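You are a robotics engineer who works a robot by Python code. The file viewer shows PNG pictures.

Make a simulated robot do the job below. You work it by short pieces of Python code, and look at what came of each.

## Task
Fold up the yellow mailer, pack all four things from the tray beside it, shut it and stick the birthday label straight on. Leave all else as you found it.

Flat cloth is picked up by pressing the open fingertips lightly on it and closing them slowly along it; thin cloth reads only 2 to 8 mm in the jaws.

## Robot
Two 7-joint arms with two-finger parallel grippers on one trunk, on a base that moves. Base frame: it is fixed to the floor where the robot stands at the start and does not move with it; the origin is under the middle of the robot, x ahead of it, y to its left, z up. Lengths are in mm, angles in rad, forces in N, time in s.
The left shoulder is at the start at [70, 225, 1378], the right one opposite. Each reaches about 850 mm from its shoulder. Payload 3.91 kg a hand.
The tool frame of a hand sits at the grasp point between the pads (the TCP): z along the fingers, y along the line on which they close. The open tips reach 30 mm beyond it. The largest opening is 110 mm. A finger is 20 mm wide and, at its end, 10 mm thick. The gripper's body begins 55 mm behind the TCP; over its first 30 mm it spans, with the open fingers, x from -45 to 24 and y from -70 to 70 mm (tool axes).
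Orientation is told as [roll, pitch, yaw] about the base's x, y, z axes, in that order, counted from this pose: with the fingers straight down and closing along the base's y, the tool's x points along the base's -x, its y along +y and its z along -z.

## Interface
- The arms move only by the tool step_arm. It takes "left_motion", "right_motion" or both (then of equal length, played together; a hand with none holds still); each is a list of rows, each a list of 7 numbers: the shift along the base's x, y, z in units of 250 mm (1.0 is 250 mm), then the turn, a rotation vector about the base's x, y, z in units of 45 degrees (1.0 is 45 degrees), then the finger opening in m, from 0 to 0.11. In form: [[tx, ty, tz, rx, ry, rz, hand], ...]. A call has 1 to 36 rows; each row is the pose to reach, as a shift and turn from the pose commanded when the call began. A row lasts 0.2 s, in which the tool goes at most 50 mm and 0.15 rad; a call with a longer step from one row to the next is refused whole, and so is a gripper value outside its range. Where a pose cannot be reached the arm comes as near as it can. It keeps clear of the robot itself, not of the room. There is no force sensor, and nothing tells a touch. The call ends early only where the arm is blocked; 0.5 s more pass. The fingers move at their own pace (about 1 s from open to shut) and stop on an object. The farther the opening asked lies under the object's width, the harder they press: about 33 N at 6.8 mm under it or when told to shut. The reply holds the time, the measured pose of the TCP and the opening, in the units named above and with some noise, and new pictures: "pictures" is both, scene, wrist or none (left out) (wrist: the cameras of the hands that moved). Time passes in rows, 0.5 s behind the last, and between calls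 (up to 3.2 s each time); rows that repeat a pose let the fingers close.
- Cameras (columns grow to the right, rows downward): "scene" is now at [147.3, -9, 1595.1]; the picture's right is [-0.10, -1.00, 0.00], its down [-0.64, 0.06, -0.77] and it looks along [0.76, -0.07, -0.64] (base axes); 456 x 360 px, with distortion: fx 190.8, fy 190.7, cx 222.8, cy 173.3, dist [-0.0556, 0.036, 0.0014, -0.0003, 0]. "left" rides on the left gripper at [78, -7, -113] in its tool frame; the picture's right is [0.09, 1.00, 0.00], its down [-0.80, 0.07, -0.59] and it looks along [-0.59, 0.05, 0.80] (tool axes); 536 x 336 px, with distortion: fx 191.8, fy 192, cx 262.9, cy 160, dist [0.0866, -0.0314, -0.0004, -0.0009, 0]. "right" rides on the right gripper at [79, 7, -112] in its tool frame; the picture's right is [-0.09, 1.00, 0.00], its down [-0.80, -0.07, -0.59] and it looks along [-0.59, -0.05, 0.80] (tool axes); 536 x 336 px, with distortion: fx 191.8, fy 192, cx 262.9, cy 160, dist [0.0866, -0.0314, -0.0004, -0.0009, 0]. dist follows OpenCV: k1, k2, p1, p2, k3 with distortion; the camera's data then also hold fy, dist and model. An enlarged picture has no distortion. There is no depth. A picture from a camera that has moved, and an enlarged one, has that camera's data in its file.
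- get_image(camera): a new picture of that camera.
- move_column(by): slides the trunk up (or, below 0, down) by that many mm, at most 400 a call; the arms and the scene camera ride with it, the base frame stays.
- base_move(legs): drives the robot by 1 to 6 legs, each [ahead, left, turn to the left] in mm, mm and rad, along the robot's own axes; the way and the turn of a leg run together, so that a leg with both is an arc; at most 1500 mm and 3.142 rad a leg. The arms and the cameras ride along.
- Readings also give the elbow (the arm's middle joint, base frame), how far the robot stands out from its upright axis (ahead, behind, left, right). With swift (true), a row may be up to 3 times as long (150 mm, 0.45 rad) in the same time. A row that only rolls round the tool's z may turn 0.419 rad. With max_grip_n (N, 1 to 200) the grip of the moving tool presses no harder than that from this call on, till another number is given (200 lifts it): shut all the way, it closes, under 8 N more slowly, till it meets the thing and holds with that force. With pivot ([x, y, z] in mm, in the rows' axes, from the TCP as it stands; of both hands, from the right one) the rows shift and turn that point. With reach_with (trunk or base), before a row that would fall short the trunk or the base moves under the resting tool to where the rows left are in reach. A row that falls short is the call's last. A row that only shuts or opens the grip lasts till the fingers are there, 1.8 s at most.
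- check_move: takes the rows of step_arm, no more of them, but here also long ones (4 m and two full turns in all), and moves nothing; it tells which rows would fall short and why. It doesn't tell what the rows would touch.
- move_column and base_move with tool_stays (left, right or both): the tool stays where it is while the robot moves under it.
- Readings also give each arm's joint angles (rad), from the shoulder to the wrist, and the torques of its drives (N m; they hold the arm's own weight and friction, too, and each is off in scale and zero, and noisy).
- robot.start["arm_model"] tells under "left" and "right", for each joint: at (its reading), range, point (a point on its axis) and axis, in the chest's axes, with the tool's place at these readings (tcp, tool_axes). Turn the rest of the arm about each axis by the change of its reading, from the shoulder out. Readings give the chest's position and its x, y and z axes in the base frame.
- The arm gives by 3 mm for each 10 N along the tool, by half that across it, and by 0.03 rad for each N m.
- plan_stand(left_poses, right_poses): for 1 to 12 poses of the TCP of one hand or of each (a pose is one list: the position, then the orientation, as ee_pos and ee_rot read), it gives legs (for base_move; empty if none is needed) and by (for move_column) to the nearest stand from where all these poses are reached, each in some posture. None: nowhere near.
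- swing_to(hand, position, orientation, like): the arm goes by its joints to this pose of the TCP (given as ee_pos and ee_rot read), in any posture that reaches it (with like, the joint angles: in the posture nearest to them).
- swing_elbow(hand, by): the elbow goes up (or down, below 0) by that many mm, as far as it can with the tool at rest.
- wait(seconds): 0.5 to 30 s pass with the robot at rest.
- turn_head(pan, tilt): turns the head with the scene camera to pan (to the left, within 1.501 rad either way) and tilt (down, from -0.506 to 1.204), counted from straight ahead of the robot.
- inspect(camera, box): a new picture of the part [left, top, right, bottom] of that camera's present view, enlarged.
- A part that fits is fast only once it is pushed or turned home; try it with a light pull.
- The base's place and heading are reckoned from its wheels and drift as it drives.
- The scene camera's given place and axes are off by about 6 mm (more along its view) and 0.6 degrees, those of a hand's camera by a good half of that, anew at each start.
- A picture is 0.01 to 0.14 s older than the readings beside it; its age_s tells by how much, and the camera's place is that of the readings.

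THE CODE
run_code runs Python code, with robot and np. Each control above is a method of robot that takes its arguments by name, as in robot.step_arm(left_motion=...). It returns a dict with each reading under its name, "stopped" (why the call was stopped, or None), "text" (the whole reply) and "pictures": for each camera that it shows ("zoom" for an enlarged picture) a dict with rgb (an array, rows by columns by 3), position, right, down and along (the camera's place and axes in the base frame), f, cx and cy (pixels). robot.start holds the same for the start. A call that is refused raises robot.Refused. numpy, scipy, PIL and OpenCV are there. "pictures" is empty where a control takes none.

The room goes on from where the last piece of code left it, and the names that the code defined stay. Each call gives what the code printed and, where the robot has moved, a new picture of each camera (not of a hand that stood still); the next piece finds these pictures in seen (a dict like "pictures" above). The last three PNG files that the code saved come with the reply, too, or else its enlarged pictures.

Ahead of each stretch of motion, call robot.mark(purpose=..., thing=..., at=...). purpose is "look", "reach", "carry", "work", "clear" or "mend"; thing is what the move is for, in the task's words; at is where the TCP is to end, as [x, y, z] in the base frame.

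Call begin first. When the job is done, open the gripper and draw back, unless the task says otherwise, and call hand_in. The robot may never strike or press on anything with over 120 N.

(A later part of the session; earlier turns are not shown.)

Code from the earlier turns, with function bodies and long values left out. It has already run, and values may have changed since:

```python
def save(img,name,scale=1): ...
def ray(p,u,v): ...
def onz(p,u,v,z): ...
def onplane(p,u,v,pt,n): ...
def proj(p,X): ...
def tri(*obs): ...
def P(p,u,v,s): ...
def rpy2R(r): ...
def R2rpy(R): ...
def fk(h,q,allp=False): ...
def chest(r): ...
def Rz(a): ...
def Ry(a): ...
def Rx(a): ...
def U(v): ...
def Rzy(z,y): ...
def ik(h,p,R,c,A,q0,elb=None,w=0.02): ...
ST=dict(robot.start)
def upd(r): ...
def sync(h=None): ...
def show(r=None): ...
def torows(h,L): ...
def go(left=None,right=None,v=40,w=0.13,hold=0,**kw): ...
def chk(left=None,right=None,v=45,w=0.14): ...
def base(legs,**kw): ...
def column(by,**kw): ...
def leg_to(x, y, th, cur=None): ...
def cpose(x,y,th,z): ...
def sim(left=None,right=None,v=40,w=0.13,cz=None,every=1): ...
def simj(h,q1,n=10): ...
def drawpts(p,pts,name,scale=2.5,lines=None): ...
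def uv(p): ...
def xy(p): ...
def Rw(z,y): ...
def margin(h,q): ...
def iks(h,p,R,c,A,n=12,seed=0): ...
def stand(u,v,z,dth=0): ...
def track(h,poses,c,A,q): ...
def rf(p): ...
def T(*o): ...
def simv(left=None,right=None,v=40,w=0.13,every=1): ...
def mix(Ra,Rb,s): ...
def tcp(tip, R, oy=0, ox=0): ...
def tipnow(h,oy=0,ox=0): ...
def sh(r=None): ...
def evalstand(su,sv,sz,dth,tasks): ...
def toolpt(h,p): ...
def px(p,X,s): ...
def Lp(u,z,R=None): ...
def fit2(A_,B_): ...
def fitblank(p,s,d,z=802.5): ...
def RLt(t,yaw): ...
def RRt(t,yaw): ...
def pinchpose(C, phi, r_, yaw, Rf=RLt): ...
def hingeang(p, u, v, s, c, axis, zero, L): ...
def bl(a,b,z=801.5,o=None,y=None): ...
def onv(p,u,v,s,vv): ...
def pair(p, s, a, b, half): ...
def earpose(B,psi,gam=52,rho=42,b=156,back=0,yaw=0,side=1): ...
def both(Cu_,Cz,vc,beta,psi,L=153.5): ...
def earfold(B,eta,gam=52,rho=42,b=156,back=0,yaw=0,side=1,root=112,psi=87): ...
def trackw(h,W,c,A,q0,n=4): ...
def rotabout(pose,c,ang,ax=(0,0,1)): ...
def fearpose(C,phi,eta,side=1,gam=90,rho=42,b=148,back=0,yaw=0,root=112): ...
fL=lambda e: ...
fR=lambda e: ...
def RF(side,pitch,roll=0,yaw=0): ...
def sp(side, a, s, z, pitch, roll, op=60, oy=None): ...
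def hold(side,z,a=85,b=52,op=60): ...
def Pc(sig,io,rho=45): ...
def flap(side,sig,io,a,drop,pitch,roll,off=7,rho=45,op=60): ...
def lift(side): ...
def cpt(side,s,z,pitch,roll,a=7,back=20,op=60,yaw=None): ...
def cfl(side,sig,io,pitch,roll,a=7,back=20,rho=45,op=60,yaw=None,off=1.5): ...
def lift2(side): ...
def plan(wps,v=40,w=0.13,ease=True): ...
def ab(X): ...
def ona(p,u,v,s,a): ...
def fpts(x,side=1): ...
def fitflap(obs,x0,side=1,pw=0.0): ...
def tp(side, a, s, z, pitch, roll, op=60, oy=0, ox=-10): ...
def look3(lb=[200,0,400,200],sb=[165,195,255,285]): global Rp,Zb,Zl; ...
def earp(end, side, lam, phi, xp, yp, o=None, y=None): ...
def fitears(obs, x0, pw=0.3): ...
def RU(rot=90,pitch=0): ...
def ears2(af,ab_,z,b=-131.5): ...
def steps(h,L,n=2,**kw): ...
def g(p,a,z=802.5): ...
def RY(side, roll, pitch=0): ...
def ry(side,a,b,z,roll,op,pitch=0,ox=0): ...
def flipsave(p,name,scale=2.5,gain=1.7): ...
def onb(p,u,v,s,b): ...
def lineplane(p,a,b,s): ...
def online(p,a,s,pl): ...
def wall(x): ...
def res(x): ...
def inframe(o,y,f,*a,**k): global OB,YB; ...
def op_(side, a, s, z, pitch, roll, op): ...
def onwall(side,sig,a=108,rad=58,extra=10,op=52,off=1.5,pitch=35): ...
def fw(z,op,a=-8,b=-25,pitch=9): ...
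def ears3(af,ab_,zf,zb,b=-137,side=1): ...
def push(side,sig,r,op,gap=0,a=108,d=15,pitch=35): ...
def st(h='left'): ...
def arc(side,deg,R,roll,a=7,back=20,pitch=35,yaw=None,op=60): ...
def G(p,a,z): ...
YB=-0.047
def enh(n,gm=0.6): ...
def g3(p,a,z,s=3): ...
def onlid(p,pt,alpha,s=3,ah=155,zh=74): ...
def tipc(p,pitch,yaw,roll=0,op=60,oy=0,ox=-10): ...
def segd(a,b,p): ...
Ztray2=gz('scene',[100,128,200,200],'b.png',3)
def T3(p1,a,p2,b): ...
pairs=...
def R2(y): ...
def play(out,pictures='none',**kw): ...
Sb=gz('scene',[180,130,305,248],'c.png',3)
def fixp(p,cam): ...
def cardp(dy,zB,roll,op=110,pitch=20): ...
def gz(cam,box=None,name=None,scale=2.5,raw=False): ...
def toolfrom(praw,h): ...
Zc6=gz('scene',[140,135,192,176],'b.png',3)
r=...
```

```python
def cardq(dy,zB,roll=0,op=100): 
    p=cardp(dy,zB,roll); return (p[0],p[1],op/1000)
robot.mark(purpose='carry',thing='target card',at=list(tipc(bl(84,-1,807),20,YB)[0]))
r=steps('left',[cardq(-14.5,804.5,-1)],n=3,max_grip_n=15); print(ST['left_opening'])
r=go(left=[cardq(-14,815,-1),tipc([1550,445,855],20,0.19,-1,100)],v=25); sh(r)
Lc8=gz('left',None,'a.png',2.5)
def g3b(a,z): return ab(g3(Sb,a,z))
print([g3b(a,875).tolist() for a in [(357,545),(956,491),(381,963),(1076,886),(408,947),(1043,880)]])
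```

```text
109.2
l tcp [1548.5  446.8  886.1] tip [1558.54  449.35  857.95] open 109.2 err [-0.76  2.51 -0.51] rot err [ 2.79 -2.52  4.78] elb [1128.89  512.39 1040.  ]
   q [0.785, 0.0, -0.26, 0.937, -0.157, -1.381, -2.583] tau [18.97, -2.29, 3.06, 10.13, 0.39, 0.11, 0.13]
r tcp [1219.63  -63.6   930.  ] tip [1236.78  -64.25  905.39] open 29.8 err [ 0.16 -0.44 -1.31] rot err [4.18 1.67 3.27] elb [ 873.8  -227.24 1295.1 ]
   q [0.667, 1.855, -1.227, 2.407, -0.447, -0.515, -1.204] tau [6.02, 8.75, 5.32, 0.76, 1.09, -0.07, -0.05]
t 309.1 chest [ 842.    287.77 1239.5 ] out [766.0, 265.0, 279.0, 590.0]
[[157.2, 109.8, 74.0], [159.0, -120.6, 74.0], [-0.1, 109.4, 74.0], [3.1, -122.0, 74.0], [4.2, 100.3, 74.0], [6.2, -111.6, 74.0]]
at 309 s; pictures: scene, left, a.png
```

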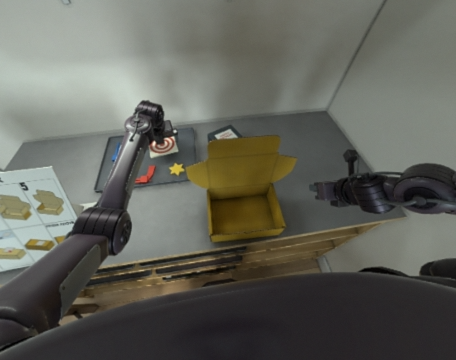

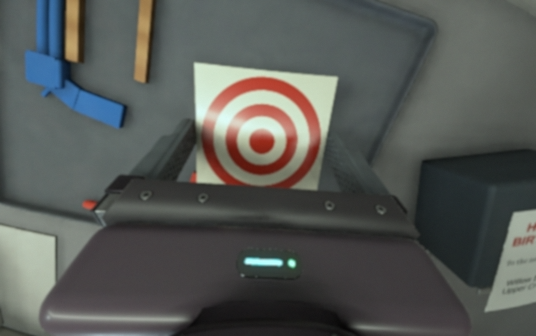

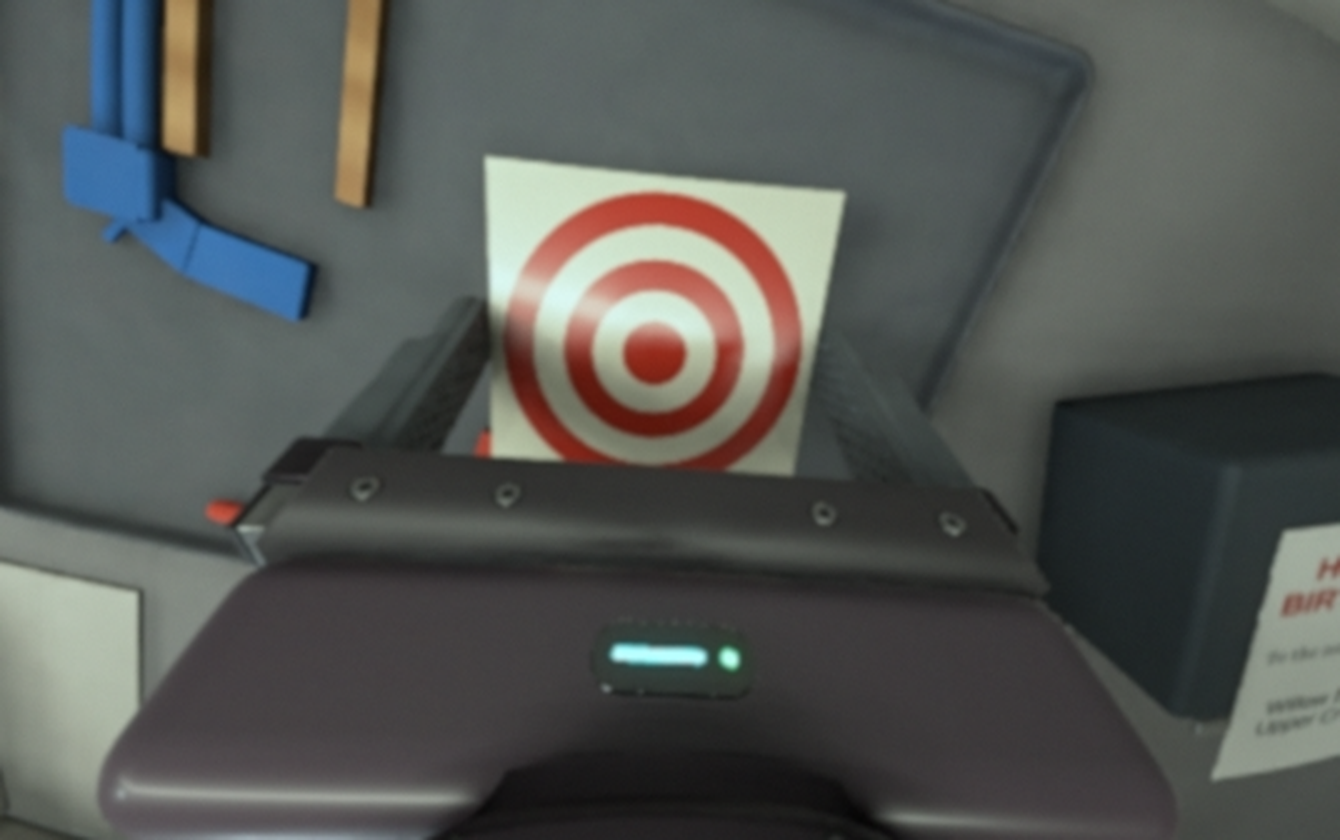

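```python
W=[tipc([1410,470,900],20,0.1,-1,100),tipc([1250,455,908],20,0.0,-1,100),tipc([1218,380,908],20,YB,-1,100),tipc(bl(78,15,903),20,YB,-1,100),tipc(bl(80,-2,870),20,YB,-1,100),tipc(bl(83,-2,825),20,YB,-1,100)]
chk(left=W)
r=go(left=W,v=40); sh(r)
Lc8=gz('left',None,'a.png',2.5)
Sb2=gz('scene',[180,130,305,248],'c.png',3)
```

```text
18 rows: every row is in reach
l tcp [1221.53  176.87  856.3 ] tip [1231.88  176.81  828.14] open 109.2 err [-0.36  0.42 -0.31] rot err [-4.44 -2.77  5.19] elb [1006.89  494.94  957.  ]
   q [0.302, -0.017, -1.009, 1.705, -0.412, -1.696, -1.775] tau [7.91, -7.81, 4.44, 9.69, 0.3, -0.06, 0.04]
r tcp [1219.84  -63.68  929.7 ] tip [1236.99  -64.33  905.09] open 29.8 err [ 0.37 -0.52 -1.61] rot err [4.18 1.67 3.27] elb [ 876.91 -226.24 1294.4 ]
   q [0.668, 1.848, -1.223, 2.405, -0.456, -0.518, -1.201] tau [5.19, 9.44, 4.64, 1.52, 1.26, 0.06, -0.11]
t 313.6 chest [ 841.03  286.37 1239.2 ] out [436.0, 265.0, 287.0, 592.0]
at 314 s; pictures: scene, left, a.png, c.png
```

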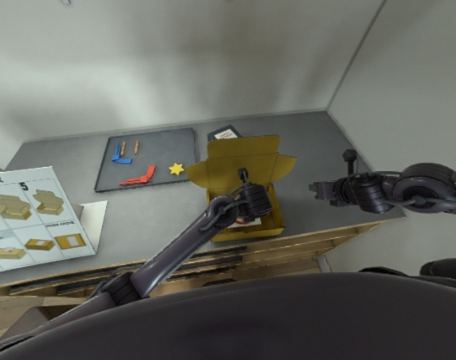

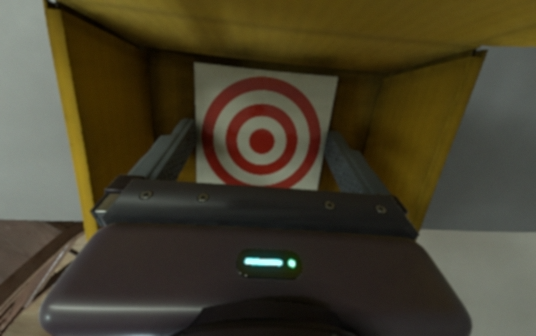

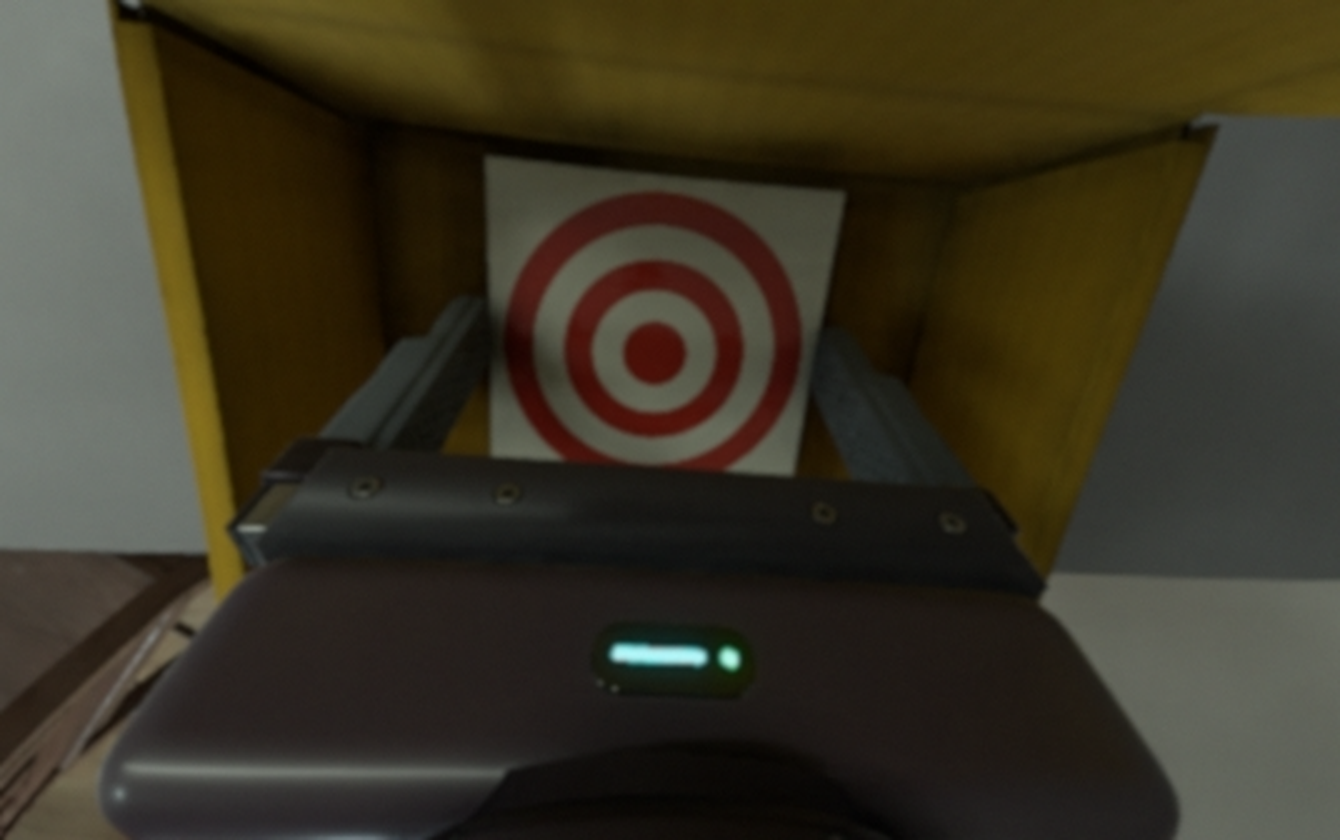

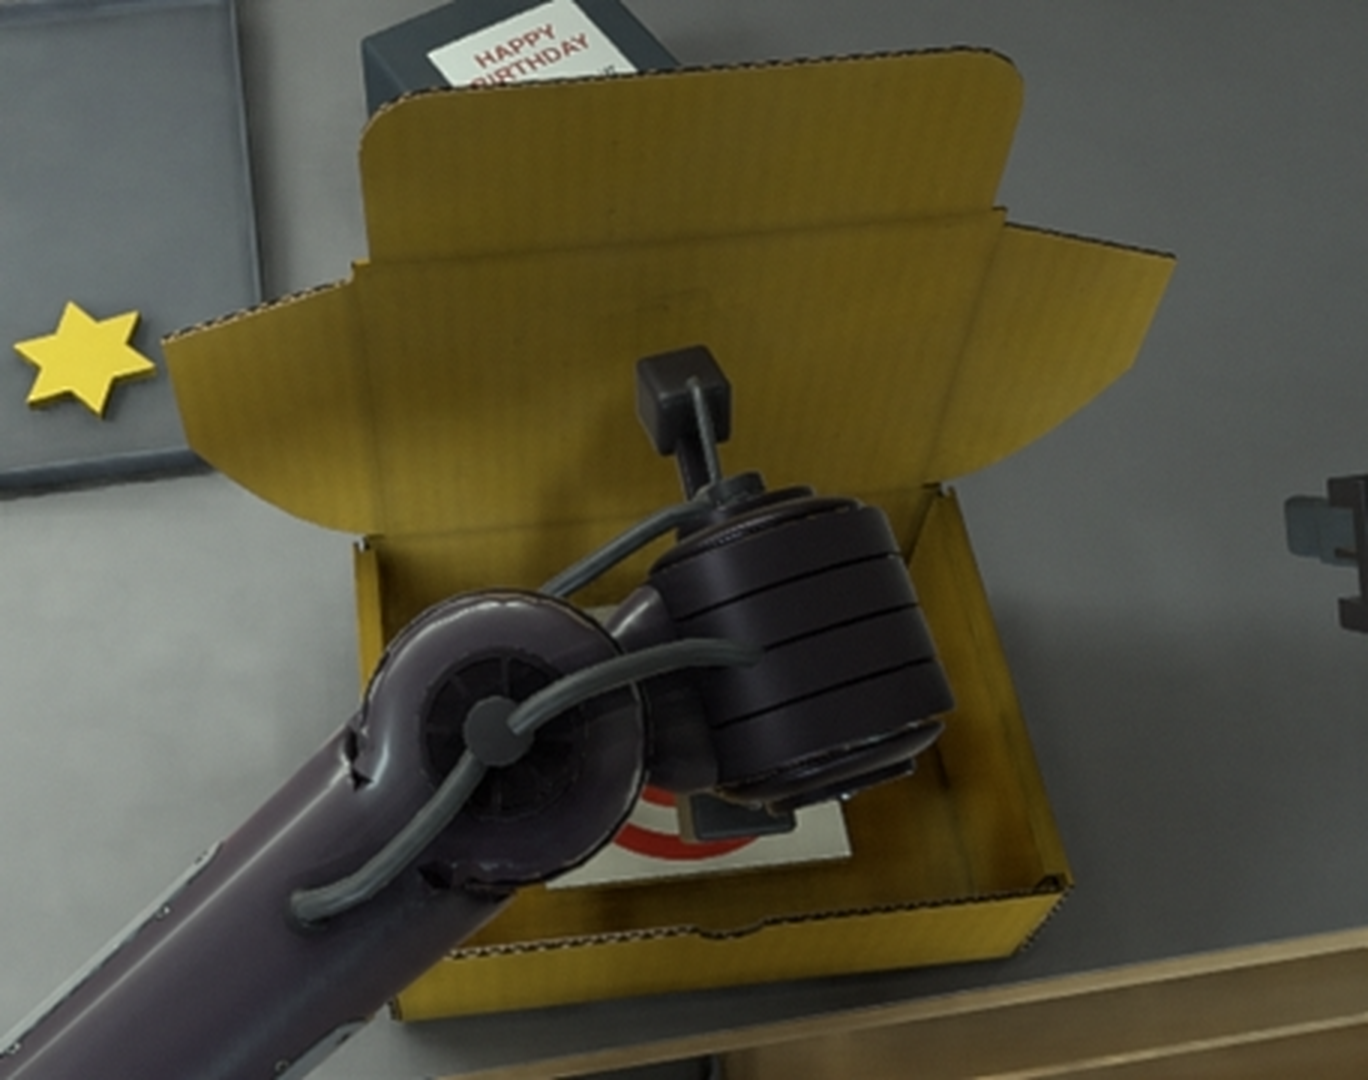

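```python
r=steps('left',[tipc(bl(82,-2,810),20,YB,-1,100),tipc(bl(82,-2,803.5),20,YB,-1,100)],n=1); print(tipnow('left',0,-10),ST['left_joint torques'])
robot.mark(purpose='clear',thing='target card',at=list(tipc(bl(80,-2,825),20,YB,-1,110)[0]))
r=steps('left',[tipc(bl(82,-2,803.5),20,YB,-1,110)],n=1,max_grip_n=200); print(ST['left_opening'])
r=steps('left',[tipc(bl(82,-2,818),20,YB,-1,110)],n=2); sh(r)
Lc8=gz('left',None,'a.png',2.5)
```

```text
[1222.66  179.71  803.39] [7.57, -7.31, 4.0, 9.02, 0.35, -0.01, 0.11]
109.9
l tcp [1220.21  178.05  848.1 ] tip [1230.57  178.18  819.95] open 109.9 err [-0.68  1.55 -1.51] rot err [ 2.12 -3.1   5.59] elb [1007.52  496.81  958.1 ]
   q [0.309, -0.009, -1.023, 1.689, -0.415, -1.682, -1.758] tau [8.44, -7.78, 4.09, 9.59, 0.39, -0.16, 0.13]
r tcp [1219.63  -63.6   929.8 ] tip [1236.8   -64.29  905.21] open 29.8 err [ 0.16 -0.44 -1.51] rot err [2.5  0.75 3.13] elb [ 876.91 -226.24 1294.4 ]
   q [0.668, 1.848, -1.223, 2.405, -0.456, -0.518, -1.201] tau [5.57, 9.36, 4.94, 1.11, 1.19, 0.04, -0.07]
t 316.0 chest [ 840.92  286.46 1239.2 ] out [435.0, 265.0, 287.0, 592.0]
at 316 s; pictures: scene, left, a.png
```

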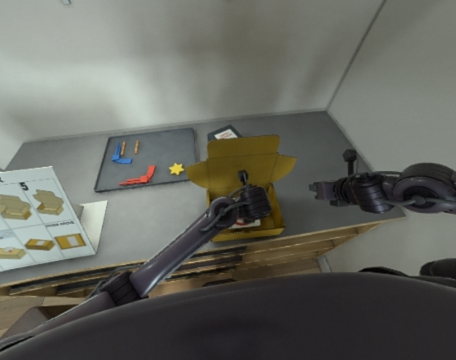

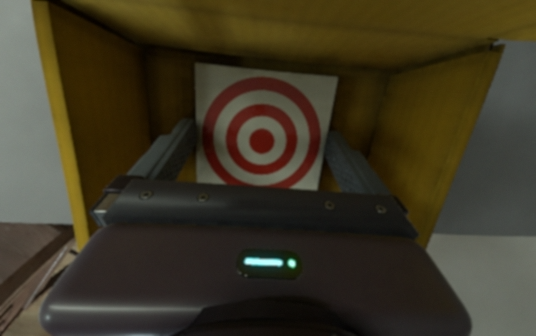

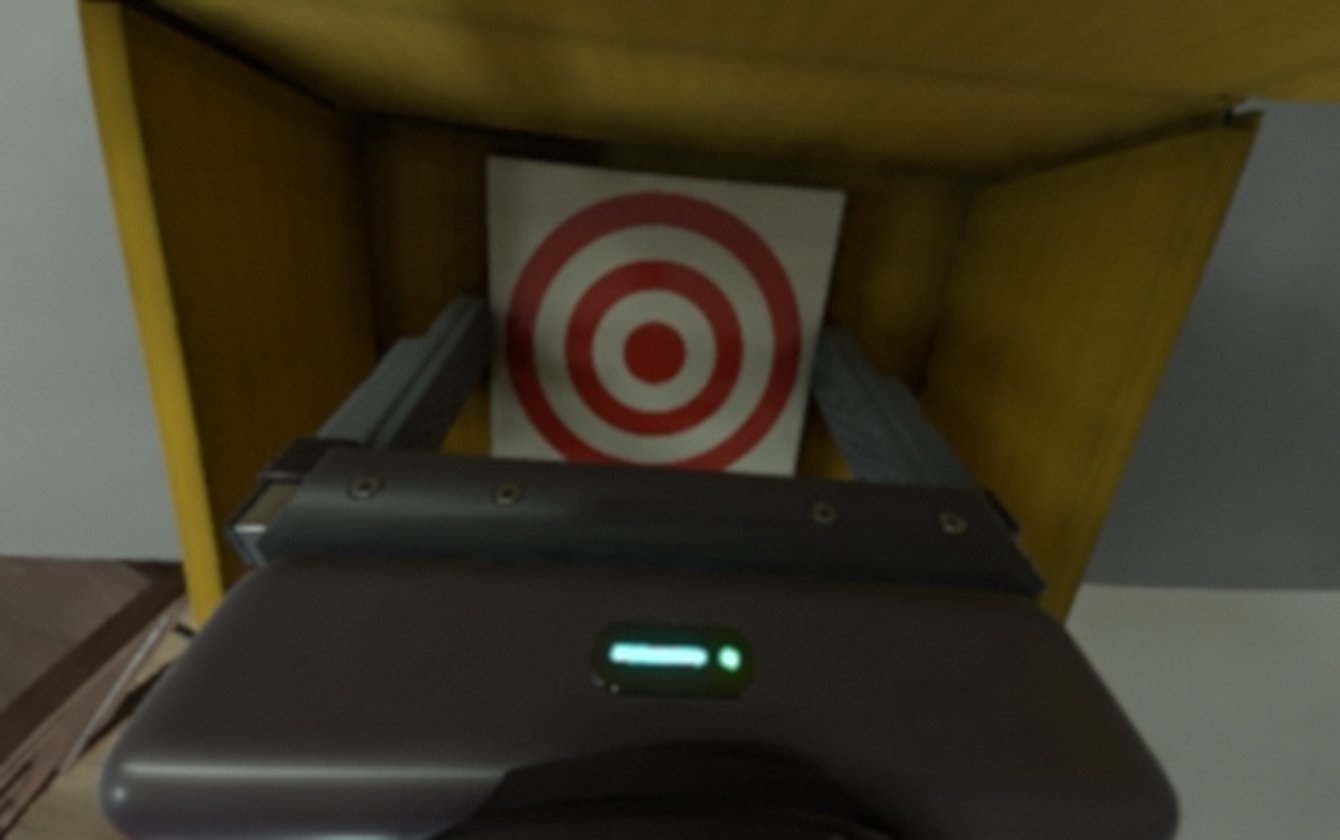

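```python
Lc9=gz('left',[175,55,355,185],'a.png',2.5,raw=True); enh('a.png',0.8)
Rc9=gz('right',[0,0,200,260],'b.png',2.5)
```

```text
at 316 s; pictures: a.png, b.png
```

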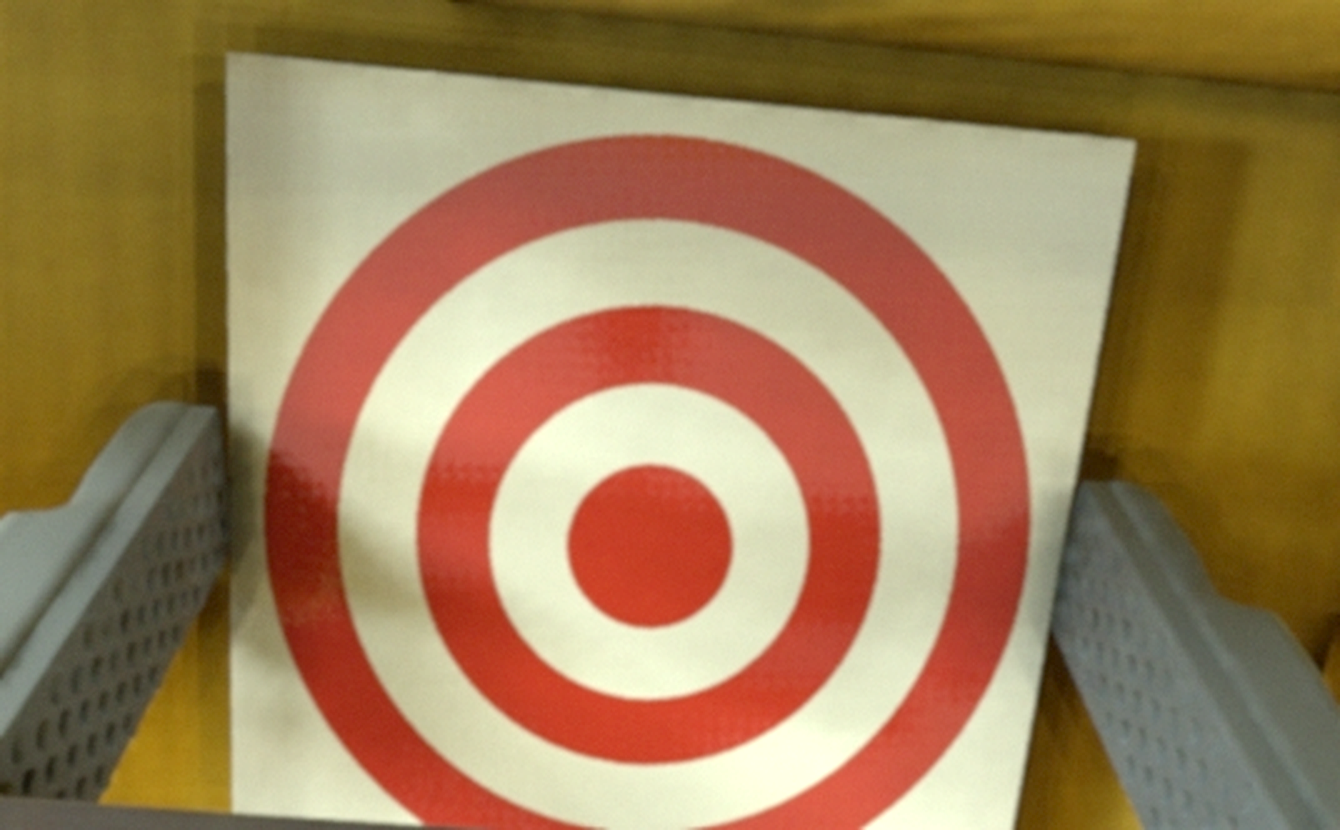

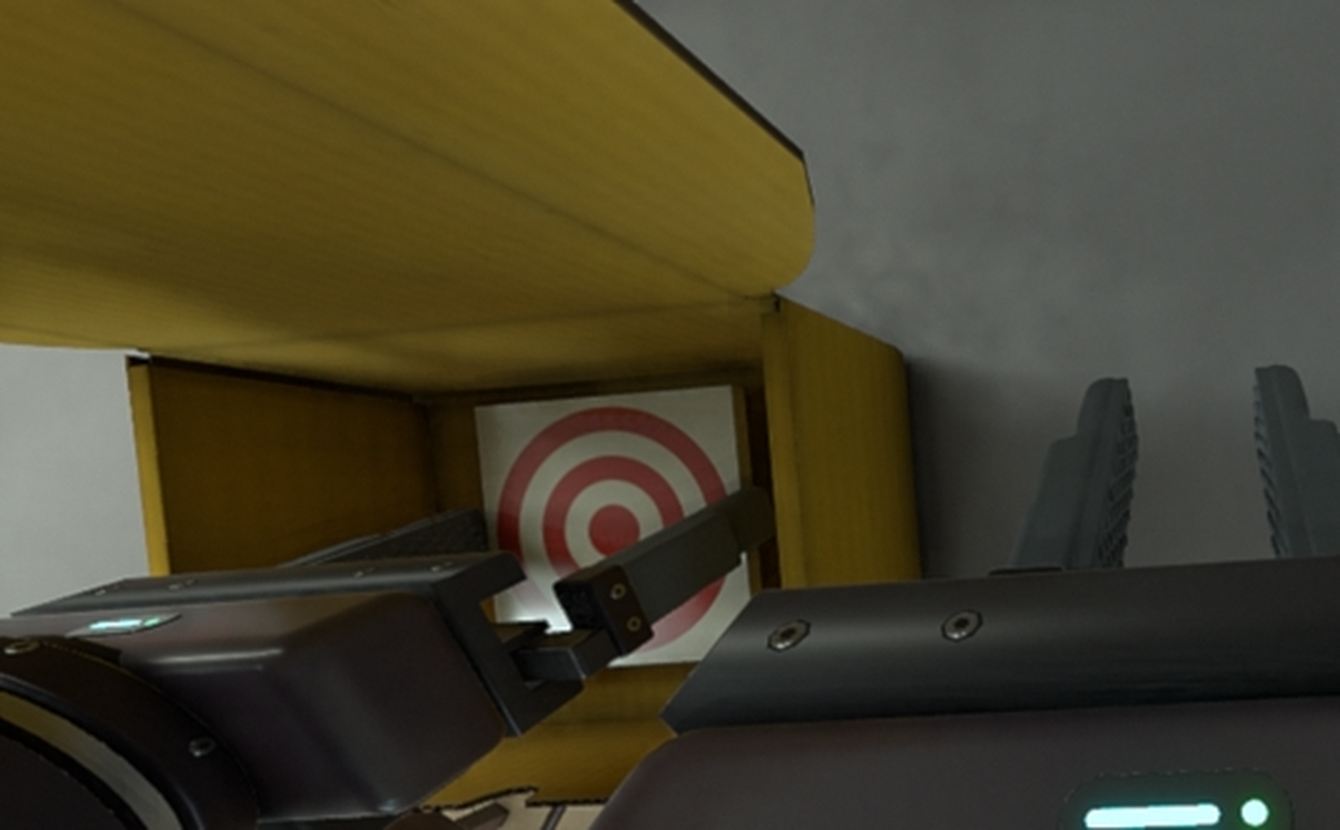

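```python
robot.mark(purpose='mend',thing='target card',at=list(tipc(bl(82,-2,811),20,YB,-1,110)[0]))
r=steps('left',[tipc(bl(82,-2,811),20,YB,-1,110)],n=1)
r=steps('left',[tipc(bl(82,-2,811),20,YB,-1,108)],n=1); print(ST['left_opening'],ST['t'])
La=gz('left',[175,55,355,185],'a.png',2.5,raw=True); enh('a.png',0.8)
```

```text
109.4 317.3
at 317 s; pictures: scene, left, a.png
```

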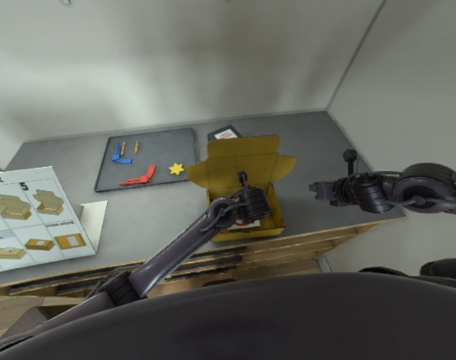

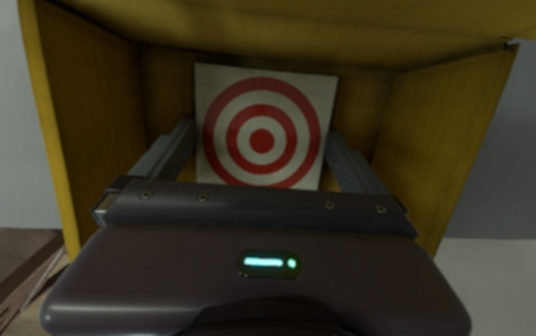

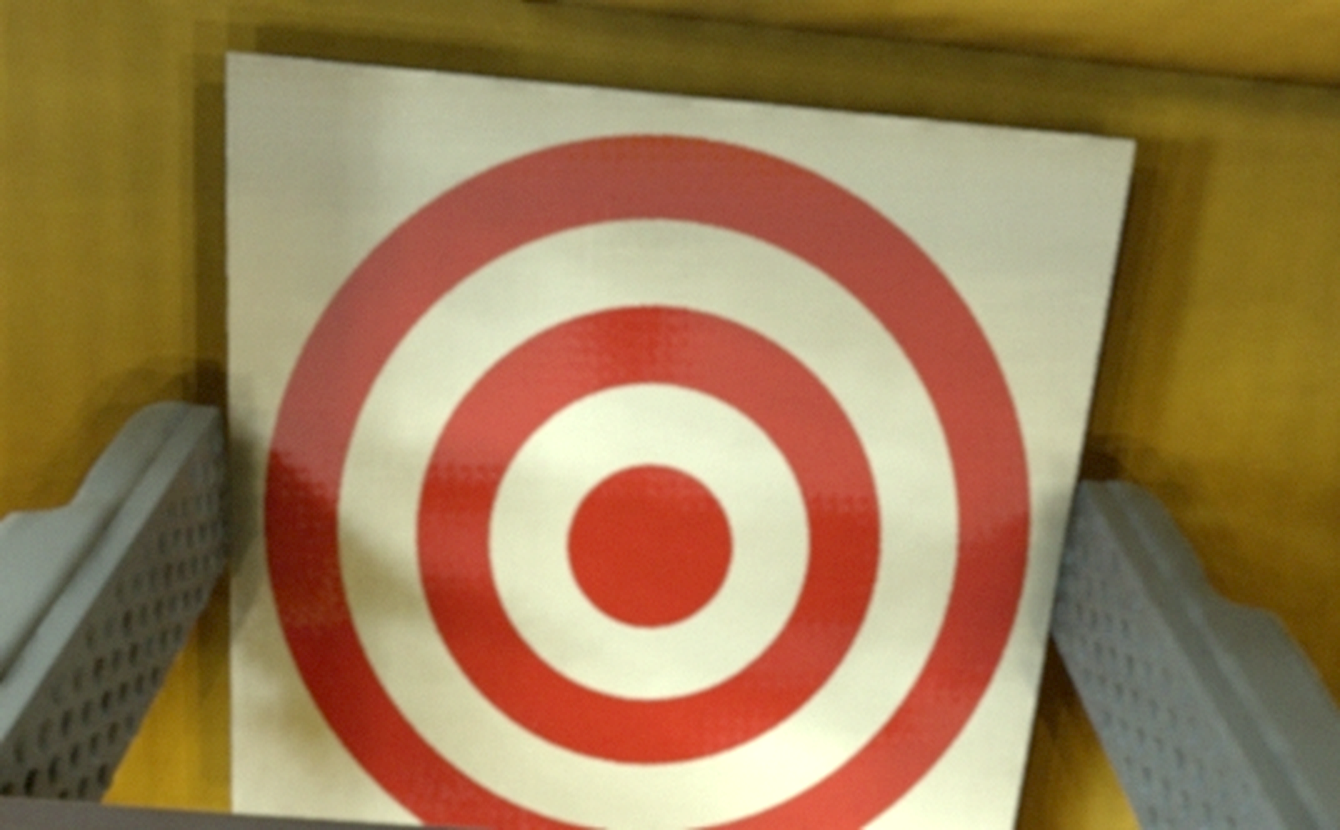

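```python
r=steps('left',[tipc(bl(82,-2,811),20,YB,-1,100)],n=1); print(ST['left_opening'],ST['t'])
r=steps('left',[tipc(bl(82,-2,811),20,YB,-1,110)],n=1); print(ST['left_opening'],ST['t'])
La=gz('left',[175,55,355,185],'a.png',2.5,raw=True); enh('a.png',0.8)
```

```text
108.8 318.1
110.1 318.8
at 319 s; pictures: scene, a.png
```

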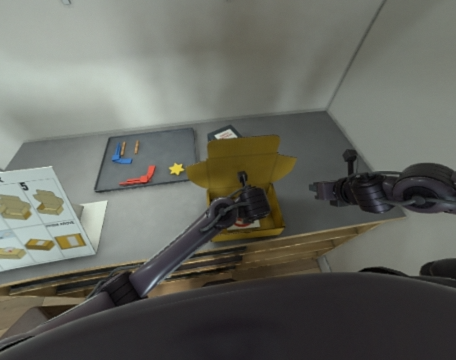

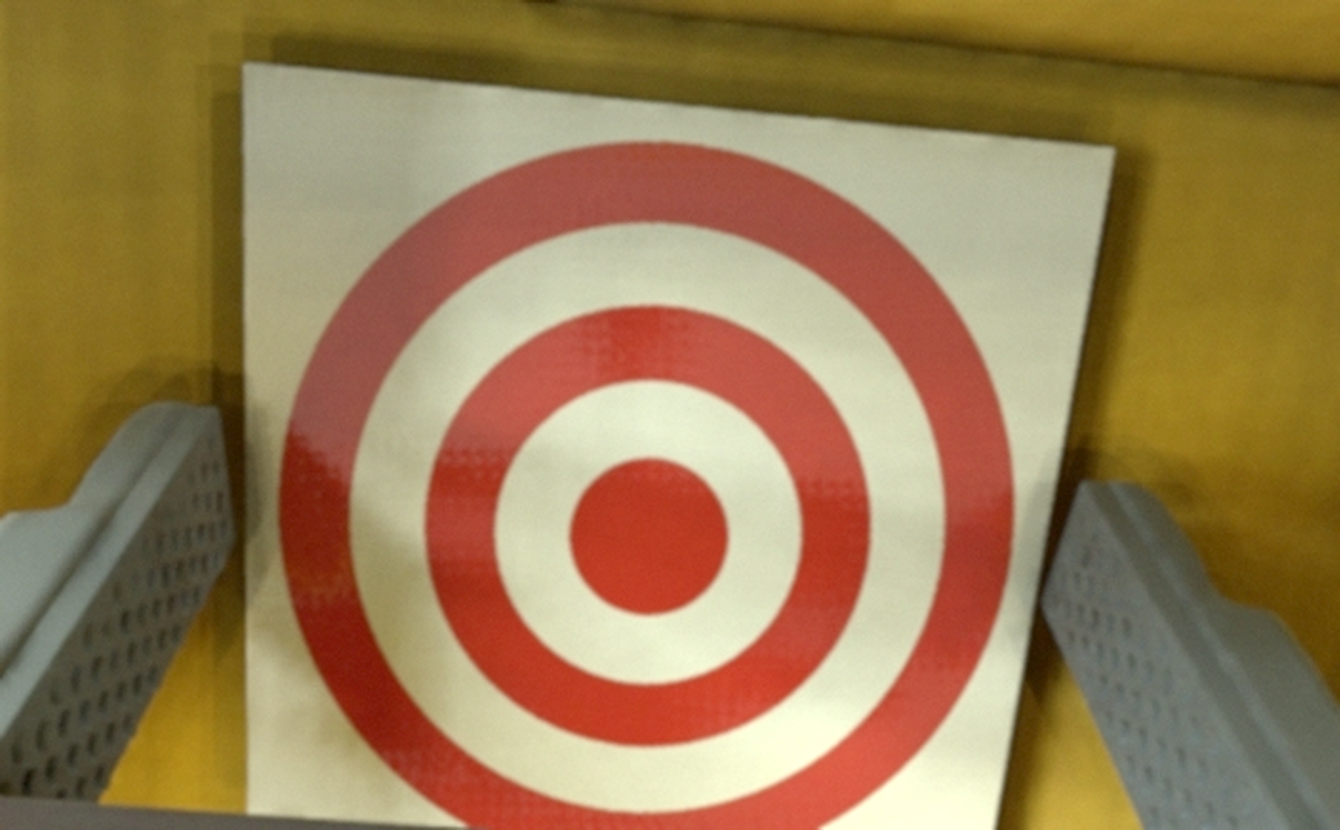

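```python
Zt4=gz('scene',[100,128,200,200],'b.png',3)
W=[tipc(bl(80,-2,835),20,YB,-1,110),tipc(bl(78,10,900),19,YB,0,50),tipc([1218,380,910],18,YB,0,50),tipc([1250,450,908],17,-0.06,0,50),tipc([1380,490,880],15,-0.11,0,50),tipc([1446,499,850],15,-0.127,0,50)]
chk(left=W)
robot.mark(purpose='reach',thing='red revolver',at=list(tipc([1447,499,807],15,-0.127)[0]))
r=go(left=W,v=45); sh(r)
```

```text
16 rows: every row is in reach
l tcp [1448.47  501.36  882.7 ] tip [1456.24  500.34  853.74] open 49.8 err [0.59 2.6  1.13] rot err [-3.15 -1.83  6.63] elb [1059.02  509.75  982.5 ]
   q [0.478, -0.038, 0.155, 1.4, -0.738, -1.625, -2.67] tau [14.41, -1.07, 1.28, 9.48, 0.13, 0.1, 0.13]
r tcp [1220.72  -63.39  929.6 ] tip [1237.89  -64.09  905.01] open 29.8 err [ 1.24 -0.24 -1.71] rot err [2.5  0.75 3.13] elb [ 876.6  -229.28 1299.2 ]
   q [0.667, 1.854, -1.229, 2.405, -0.445, -0.515, -1.206] tau [5.97, 9.54, 4.8, 0.93, 1.28, 0.09, -0.13]
t 322.5 chest [ 841.94  288.36 1238.2 ] out [678.0, 265.0, 308.0, 590.0]
at 322 s; pictures: scene, left, b.png
```

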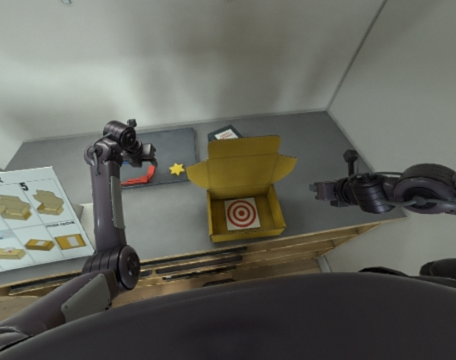

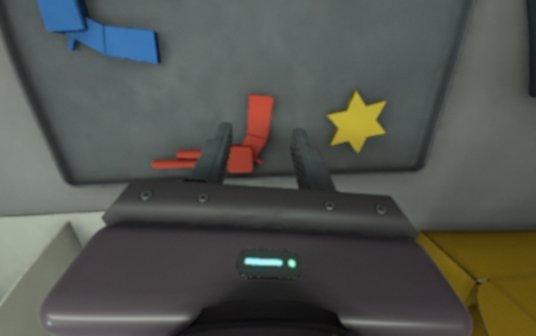

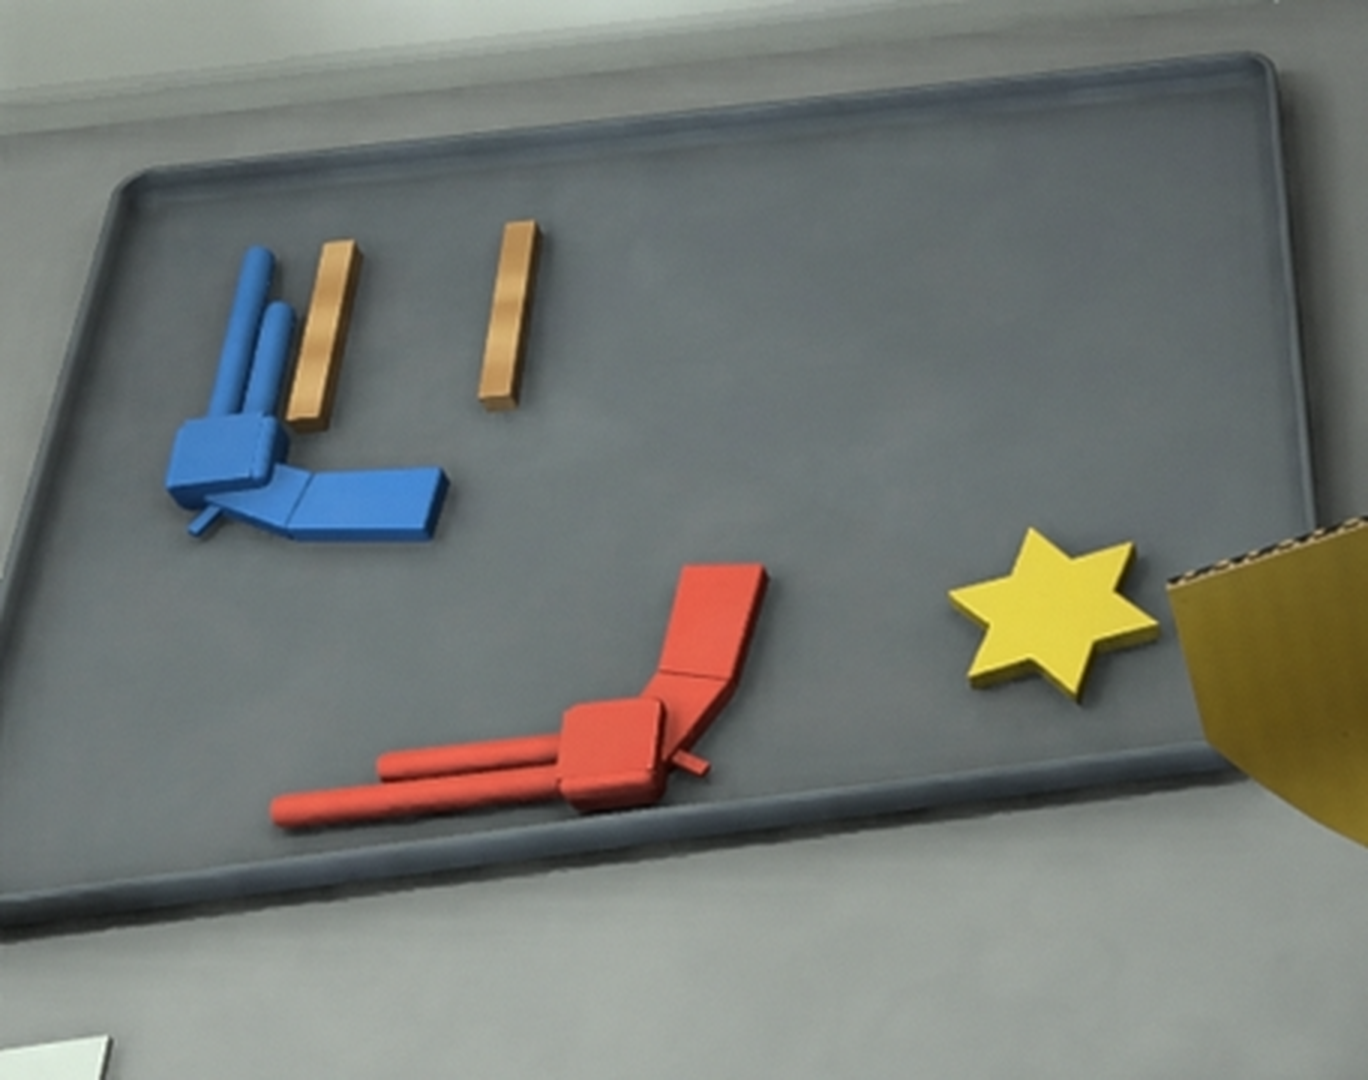

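```python
Lr=gz('left',[130,20,400,190],'a.png',2.5)
Lr2=gz('left',[0,0,230,160],'c.png',2.5)
```

```text
at 322 s; pictures: a.png, c.png
```

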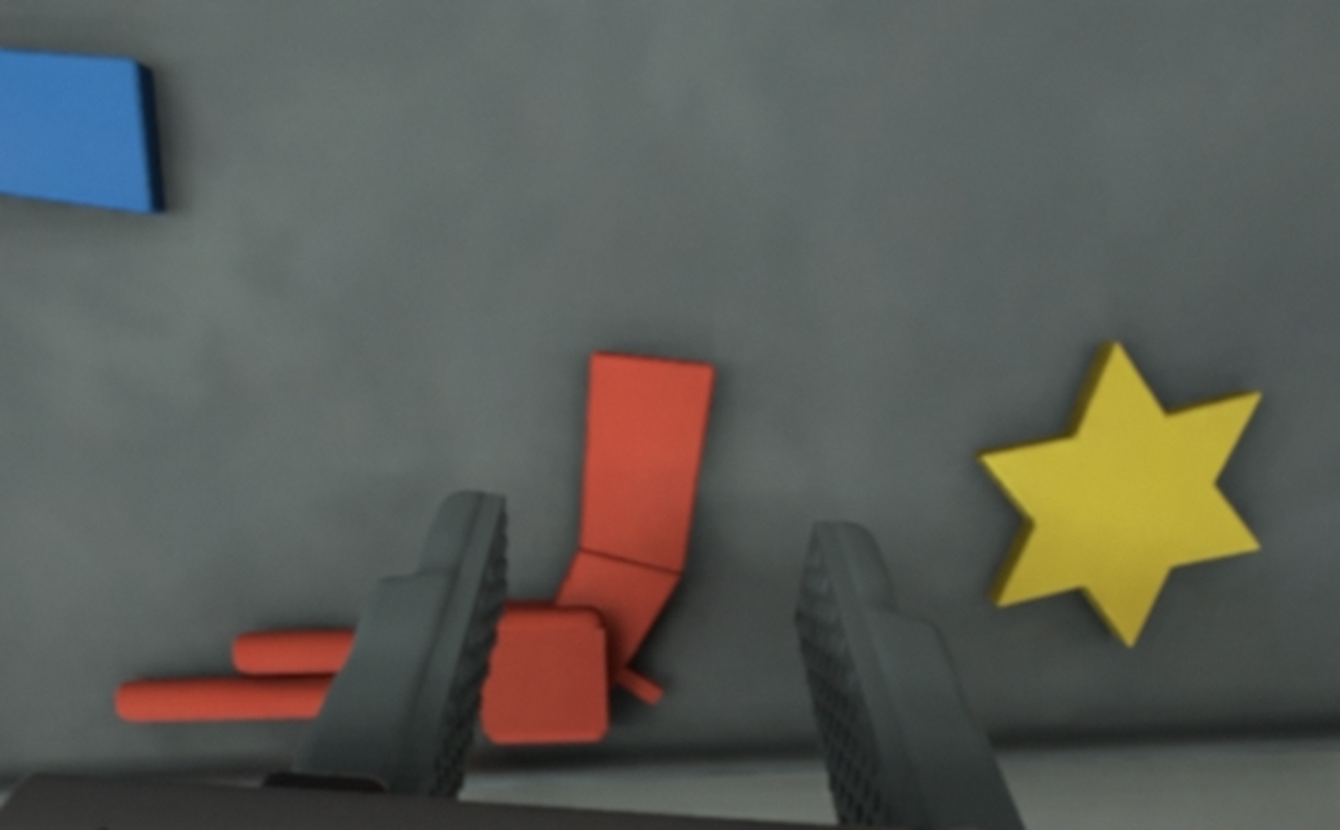

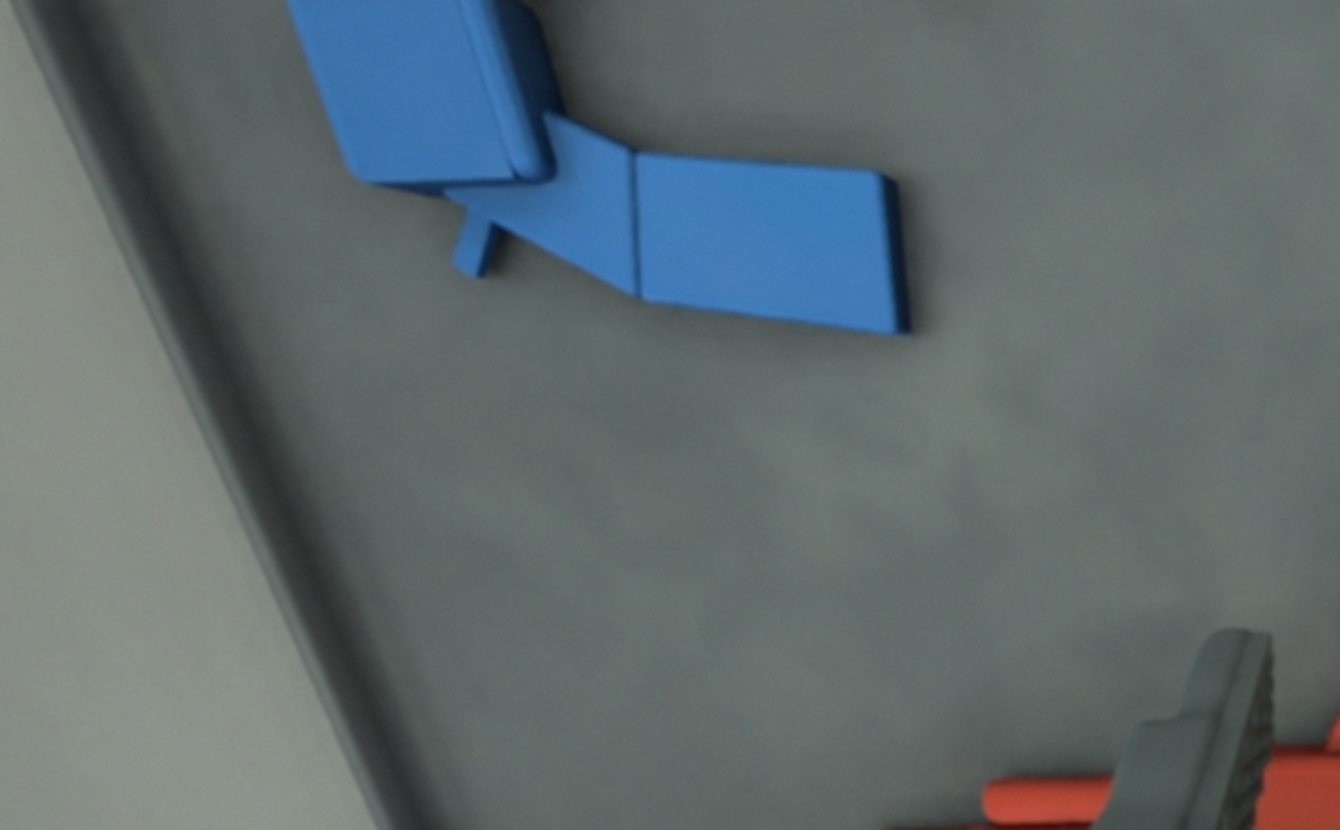

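```python
def TT(p1,a,p2,b):
    X,e=T(P(p1,*a,2.5),P(p2,*b,3)); return X.round(1).tolist(),e
for n,a,b in [('rb0',(592,353),(682,565)),('rb1',(715,366),(762,564)),('rb2',(581,549),(659,672)),('rb3',(682,575),(728,679)),('rcyl',(599,628),(657,698)),('rmuz',(118,701),(272,811)),('s0',(1117,342),(1031,527)),('s1',(1262,391),(1133,541)),('s2',(1261,548),(1158,623)),('s3',(1130,647),(1076,692)),('s4',(998,606),(968,676)),('s5',(981,456),(948,592))]:
    print(n,TT(Lr,a,Zt4,b))
for n,a,b in [('bb0',(878,172),(441,467)),('bb1',(895,333),(427,530)),('bb2',(637,153),(313,473)),('bb3',(640,297),(289,527))]:
    print(n,TT(Lr2,a,Zt4,b))
print([g(Lr,a,813).round(1).tolist() for a in [(592,353),(715,366),(581,549),(682,575),(118,701),(495,742),(662,697)]])
S_=np.array([g(Lr,a,811) for a in [(1117,342),(1262,391),(1261,548),(1130,647),(998,606),(981,456)]]); print(S_.round(1),S_.mean(0))
print([g(Lr2,a,813).round(1).tolist() for a in [(878,172),(895,333),(637,153),(640,297)]])
```

```text
rb0 ([1488.1, 511.7, 812.6], [0.1, 0.1])
rb1 ([1484.9, 487.5, 812.5], [0.4, 0.4])
rb2 ([1448.9, 516.2, 811.0], [0.4, 0.4])
rb3 ([1442.5, 495.0, 811.9], [0.4, 0.4])
rcyl ([1433.6, 513.0, 818.5], [0.4, 0.4])
rmuz ([1417.0, 624.0, 807.4], [0.4, 0.4])
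s0 ([1487.3, 406.3, 811.4], [1.7, 1.7])
s1 ([1477.0, 374.9, 811.3], [1.9, 1.9])
s2 ([1444.1, 368.2, 811.0], [2.1, 2.1])
s3 ([1422.3, 393.4, 810.6], [2.1, 2.1])
s4 ([1433.1, 424.9, 811.1], [1.5, 1.5])
s5 ([1465.8, 431.5, 811.2], [1.6, 1.6])
bb0 ([1539.4, 589.9, 812.4], [0.8, 0.8])
bb1 ([1515.7, 592.6, 810.3], [0.1, 0.1])
bb2 ([1543.9, 630.2, 810.4], [1.4, 1.4])
bb3 ([1522.7, 635.1, 810.6], [0.4, 0.4])
[[1488.1, 511.8, 813.0], [1484.8, 487.8, 813.0], [1449.2, 516.5, 813.0], [1442.7, 495.4, 813.0], [1419.3, 620.2, 813.0], [1405.6, 538.7, 813.0], [1414.9, 500.6, 813.0]]
[[1486.3  407.6  811. ]
 [1475.8  376.5  811. ]
 [1443.1  370.3  811. ]
 [1421.5  395.6  811. ]
 [1432.3  426.3  811. ]
 [1465.   432.9  811. ]] [1454.01  401.55  811.  ]
[[1539.3, 588.7, 813.0], [1515.5, 591.3, 813.0], [1543.1, 626.9, 813.0], [1522.3, 633.0, 813.0]]
at 322 s; pictures: none, as the robot has not moved
```

```python
ry_=-0.146
r=go(left=[tipc([1449.5,503.5,820],15,ry_,0,50),tipc([1449.5,503.5,806],15,ry_,0,50)],v=25); print(tipnow('left',0,-10),ST['left_joint torques'])
r=steps('left',[tipc([1449.5,503.5,806],15,ry_,0,5)],n=1,max_grip_n=22); print(ST['left_opening'])
robot.mark(purpose='carry',thing='red revolver',at=list(tipc(bl(70,-55,811),15,YB-0.146)[0]))
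r=go(left=[tipc([1450,503.5,820],15,ry_,0,5),tipc([1440,495,860],15,ry_,0,5)],v=30); sh(r)
Lr3=gz('left',[130,20,400,190],'a.png',2.5)
Zt5=gz('scene',[100,128,200,200],'b.png',3)
```

```text
[1450.37  505.9   804.84] [14.61, -0.56, 2.58, 9.88, 0.11, -0.01, 0.05]
22.8
l tcp [1440.41  497.48  889.2 ] tip [1448.16  496.38  860.24] open 22.8 err [-1.47  2.75 -2.37] rot err [ 0.64 -2.32  1.67] elb [1062.76  501.07  982.5 ]
   q [0.48, -0.068, 0.197, 1.421, -0.869, -1.66, -2.602] tau [14.95, -0.46, 0.95, 9.14, 0.25, 0.19, 0.09]
r tcp [1220.53  -63.51  929.6 ] tip [1237.7   -64.2   905.01] open 29.8 err [ 1.05 -0.36 -1.71] rot err [2.5  0.75 3.13] elb [ 876.84 -230.77 1292.5 ]
   q [0.665, 1.85, -1.229, 2.403, -0.447, -0.517, -1.206] tau [5.65, 8.95, 5.05, 1.15, 1.2, -0.01, -0.12]
t 326.8 chest [ 843.56  288.22 1241.5 ] out [670.0, 265.0, 312.0, 590.0]
at 327 s; pictures: scene, left, a.png, b.png
```

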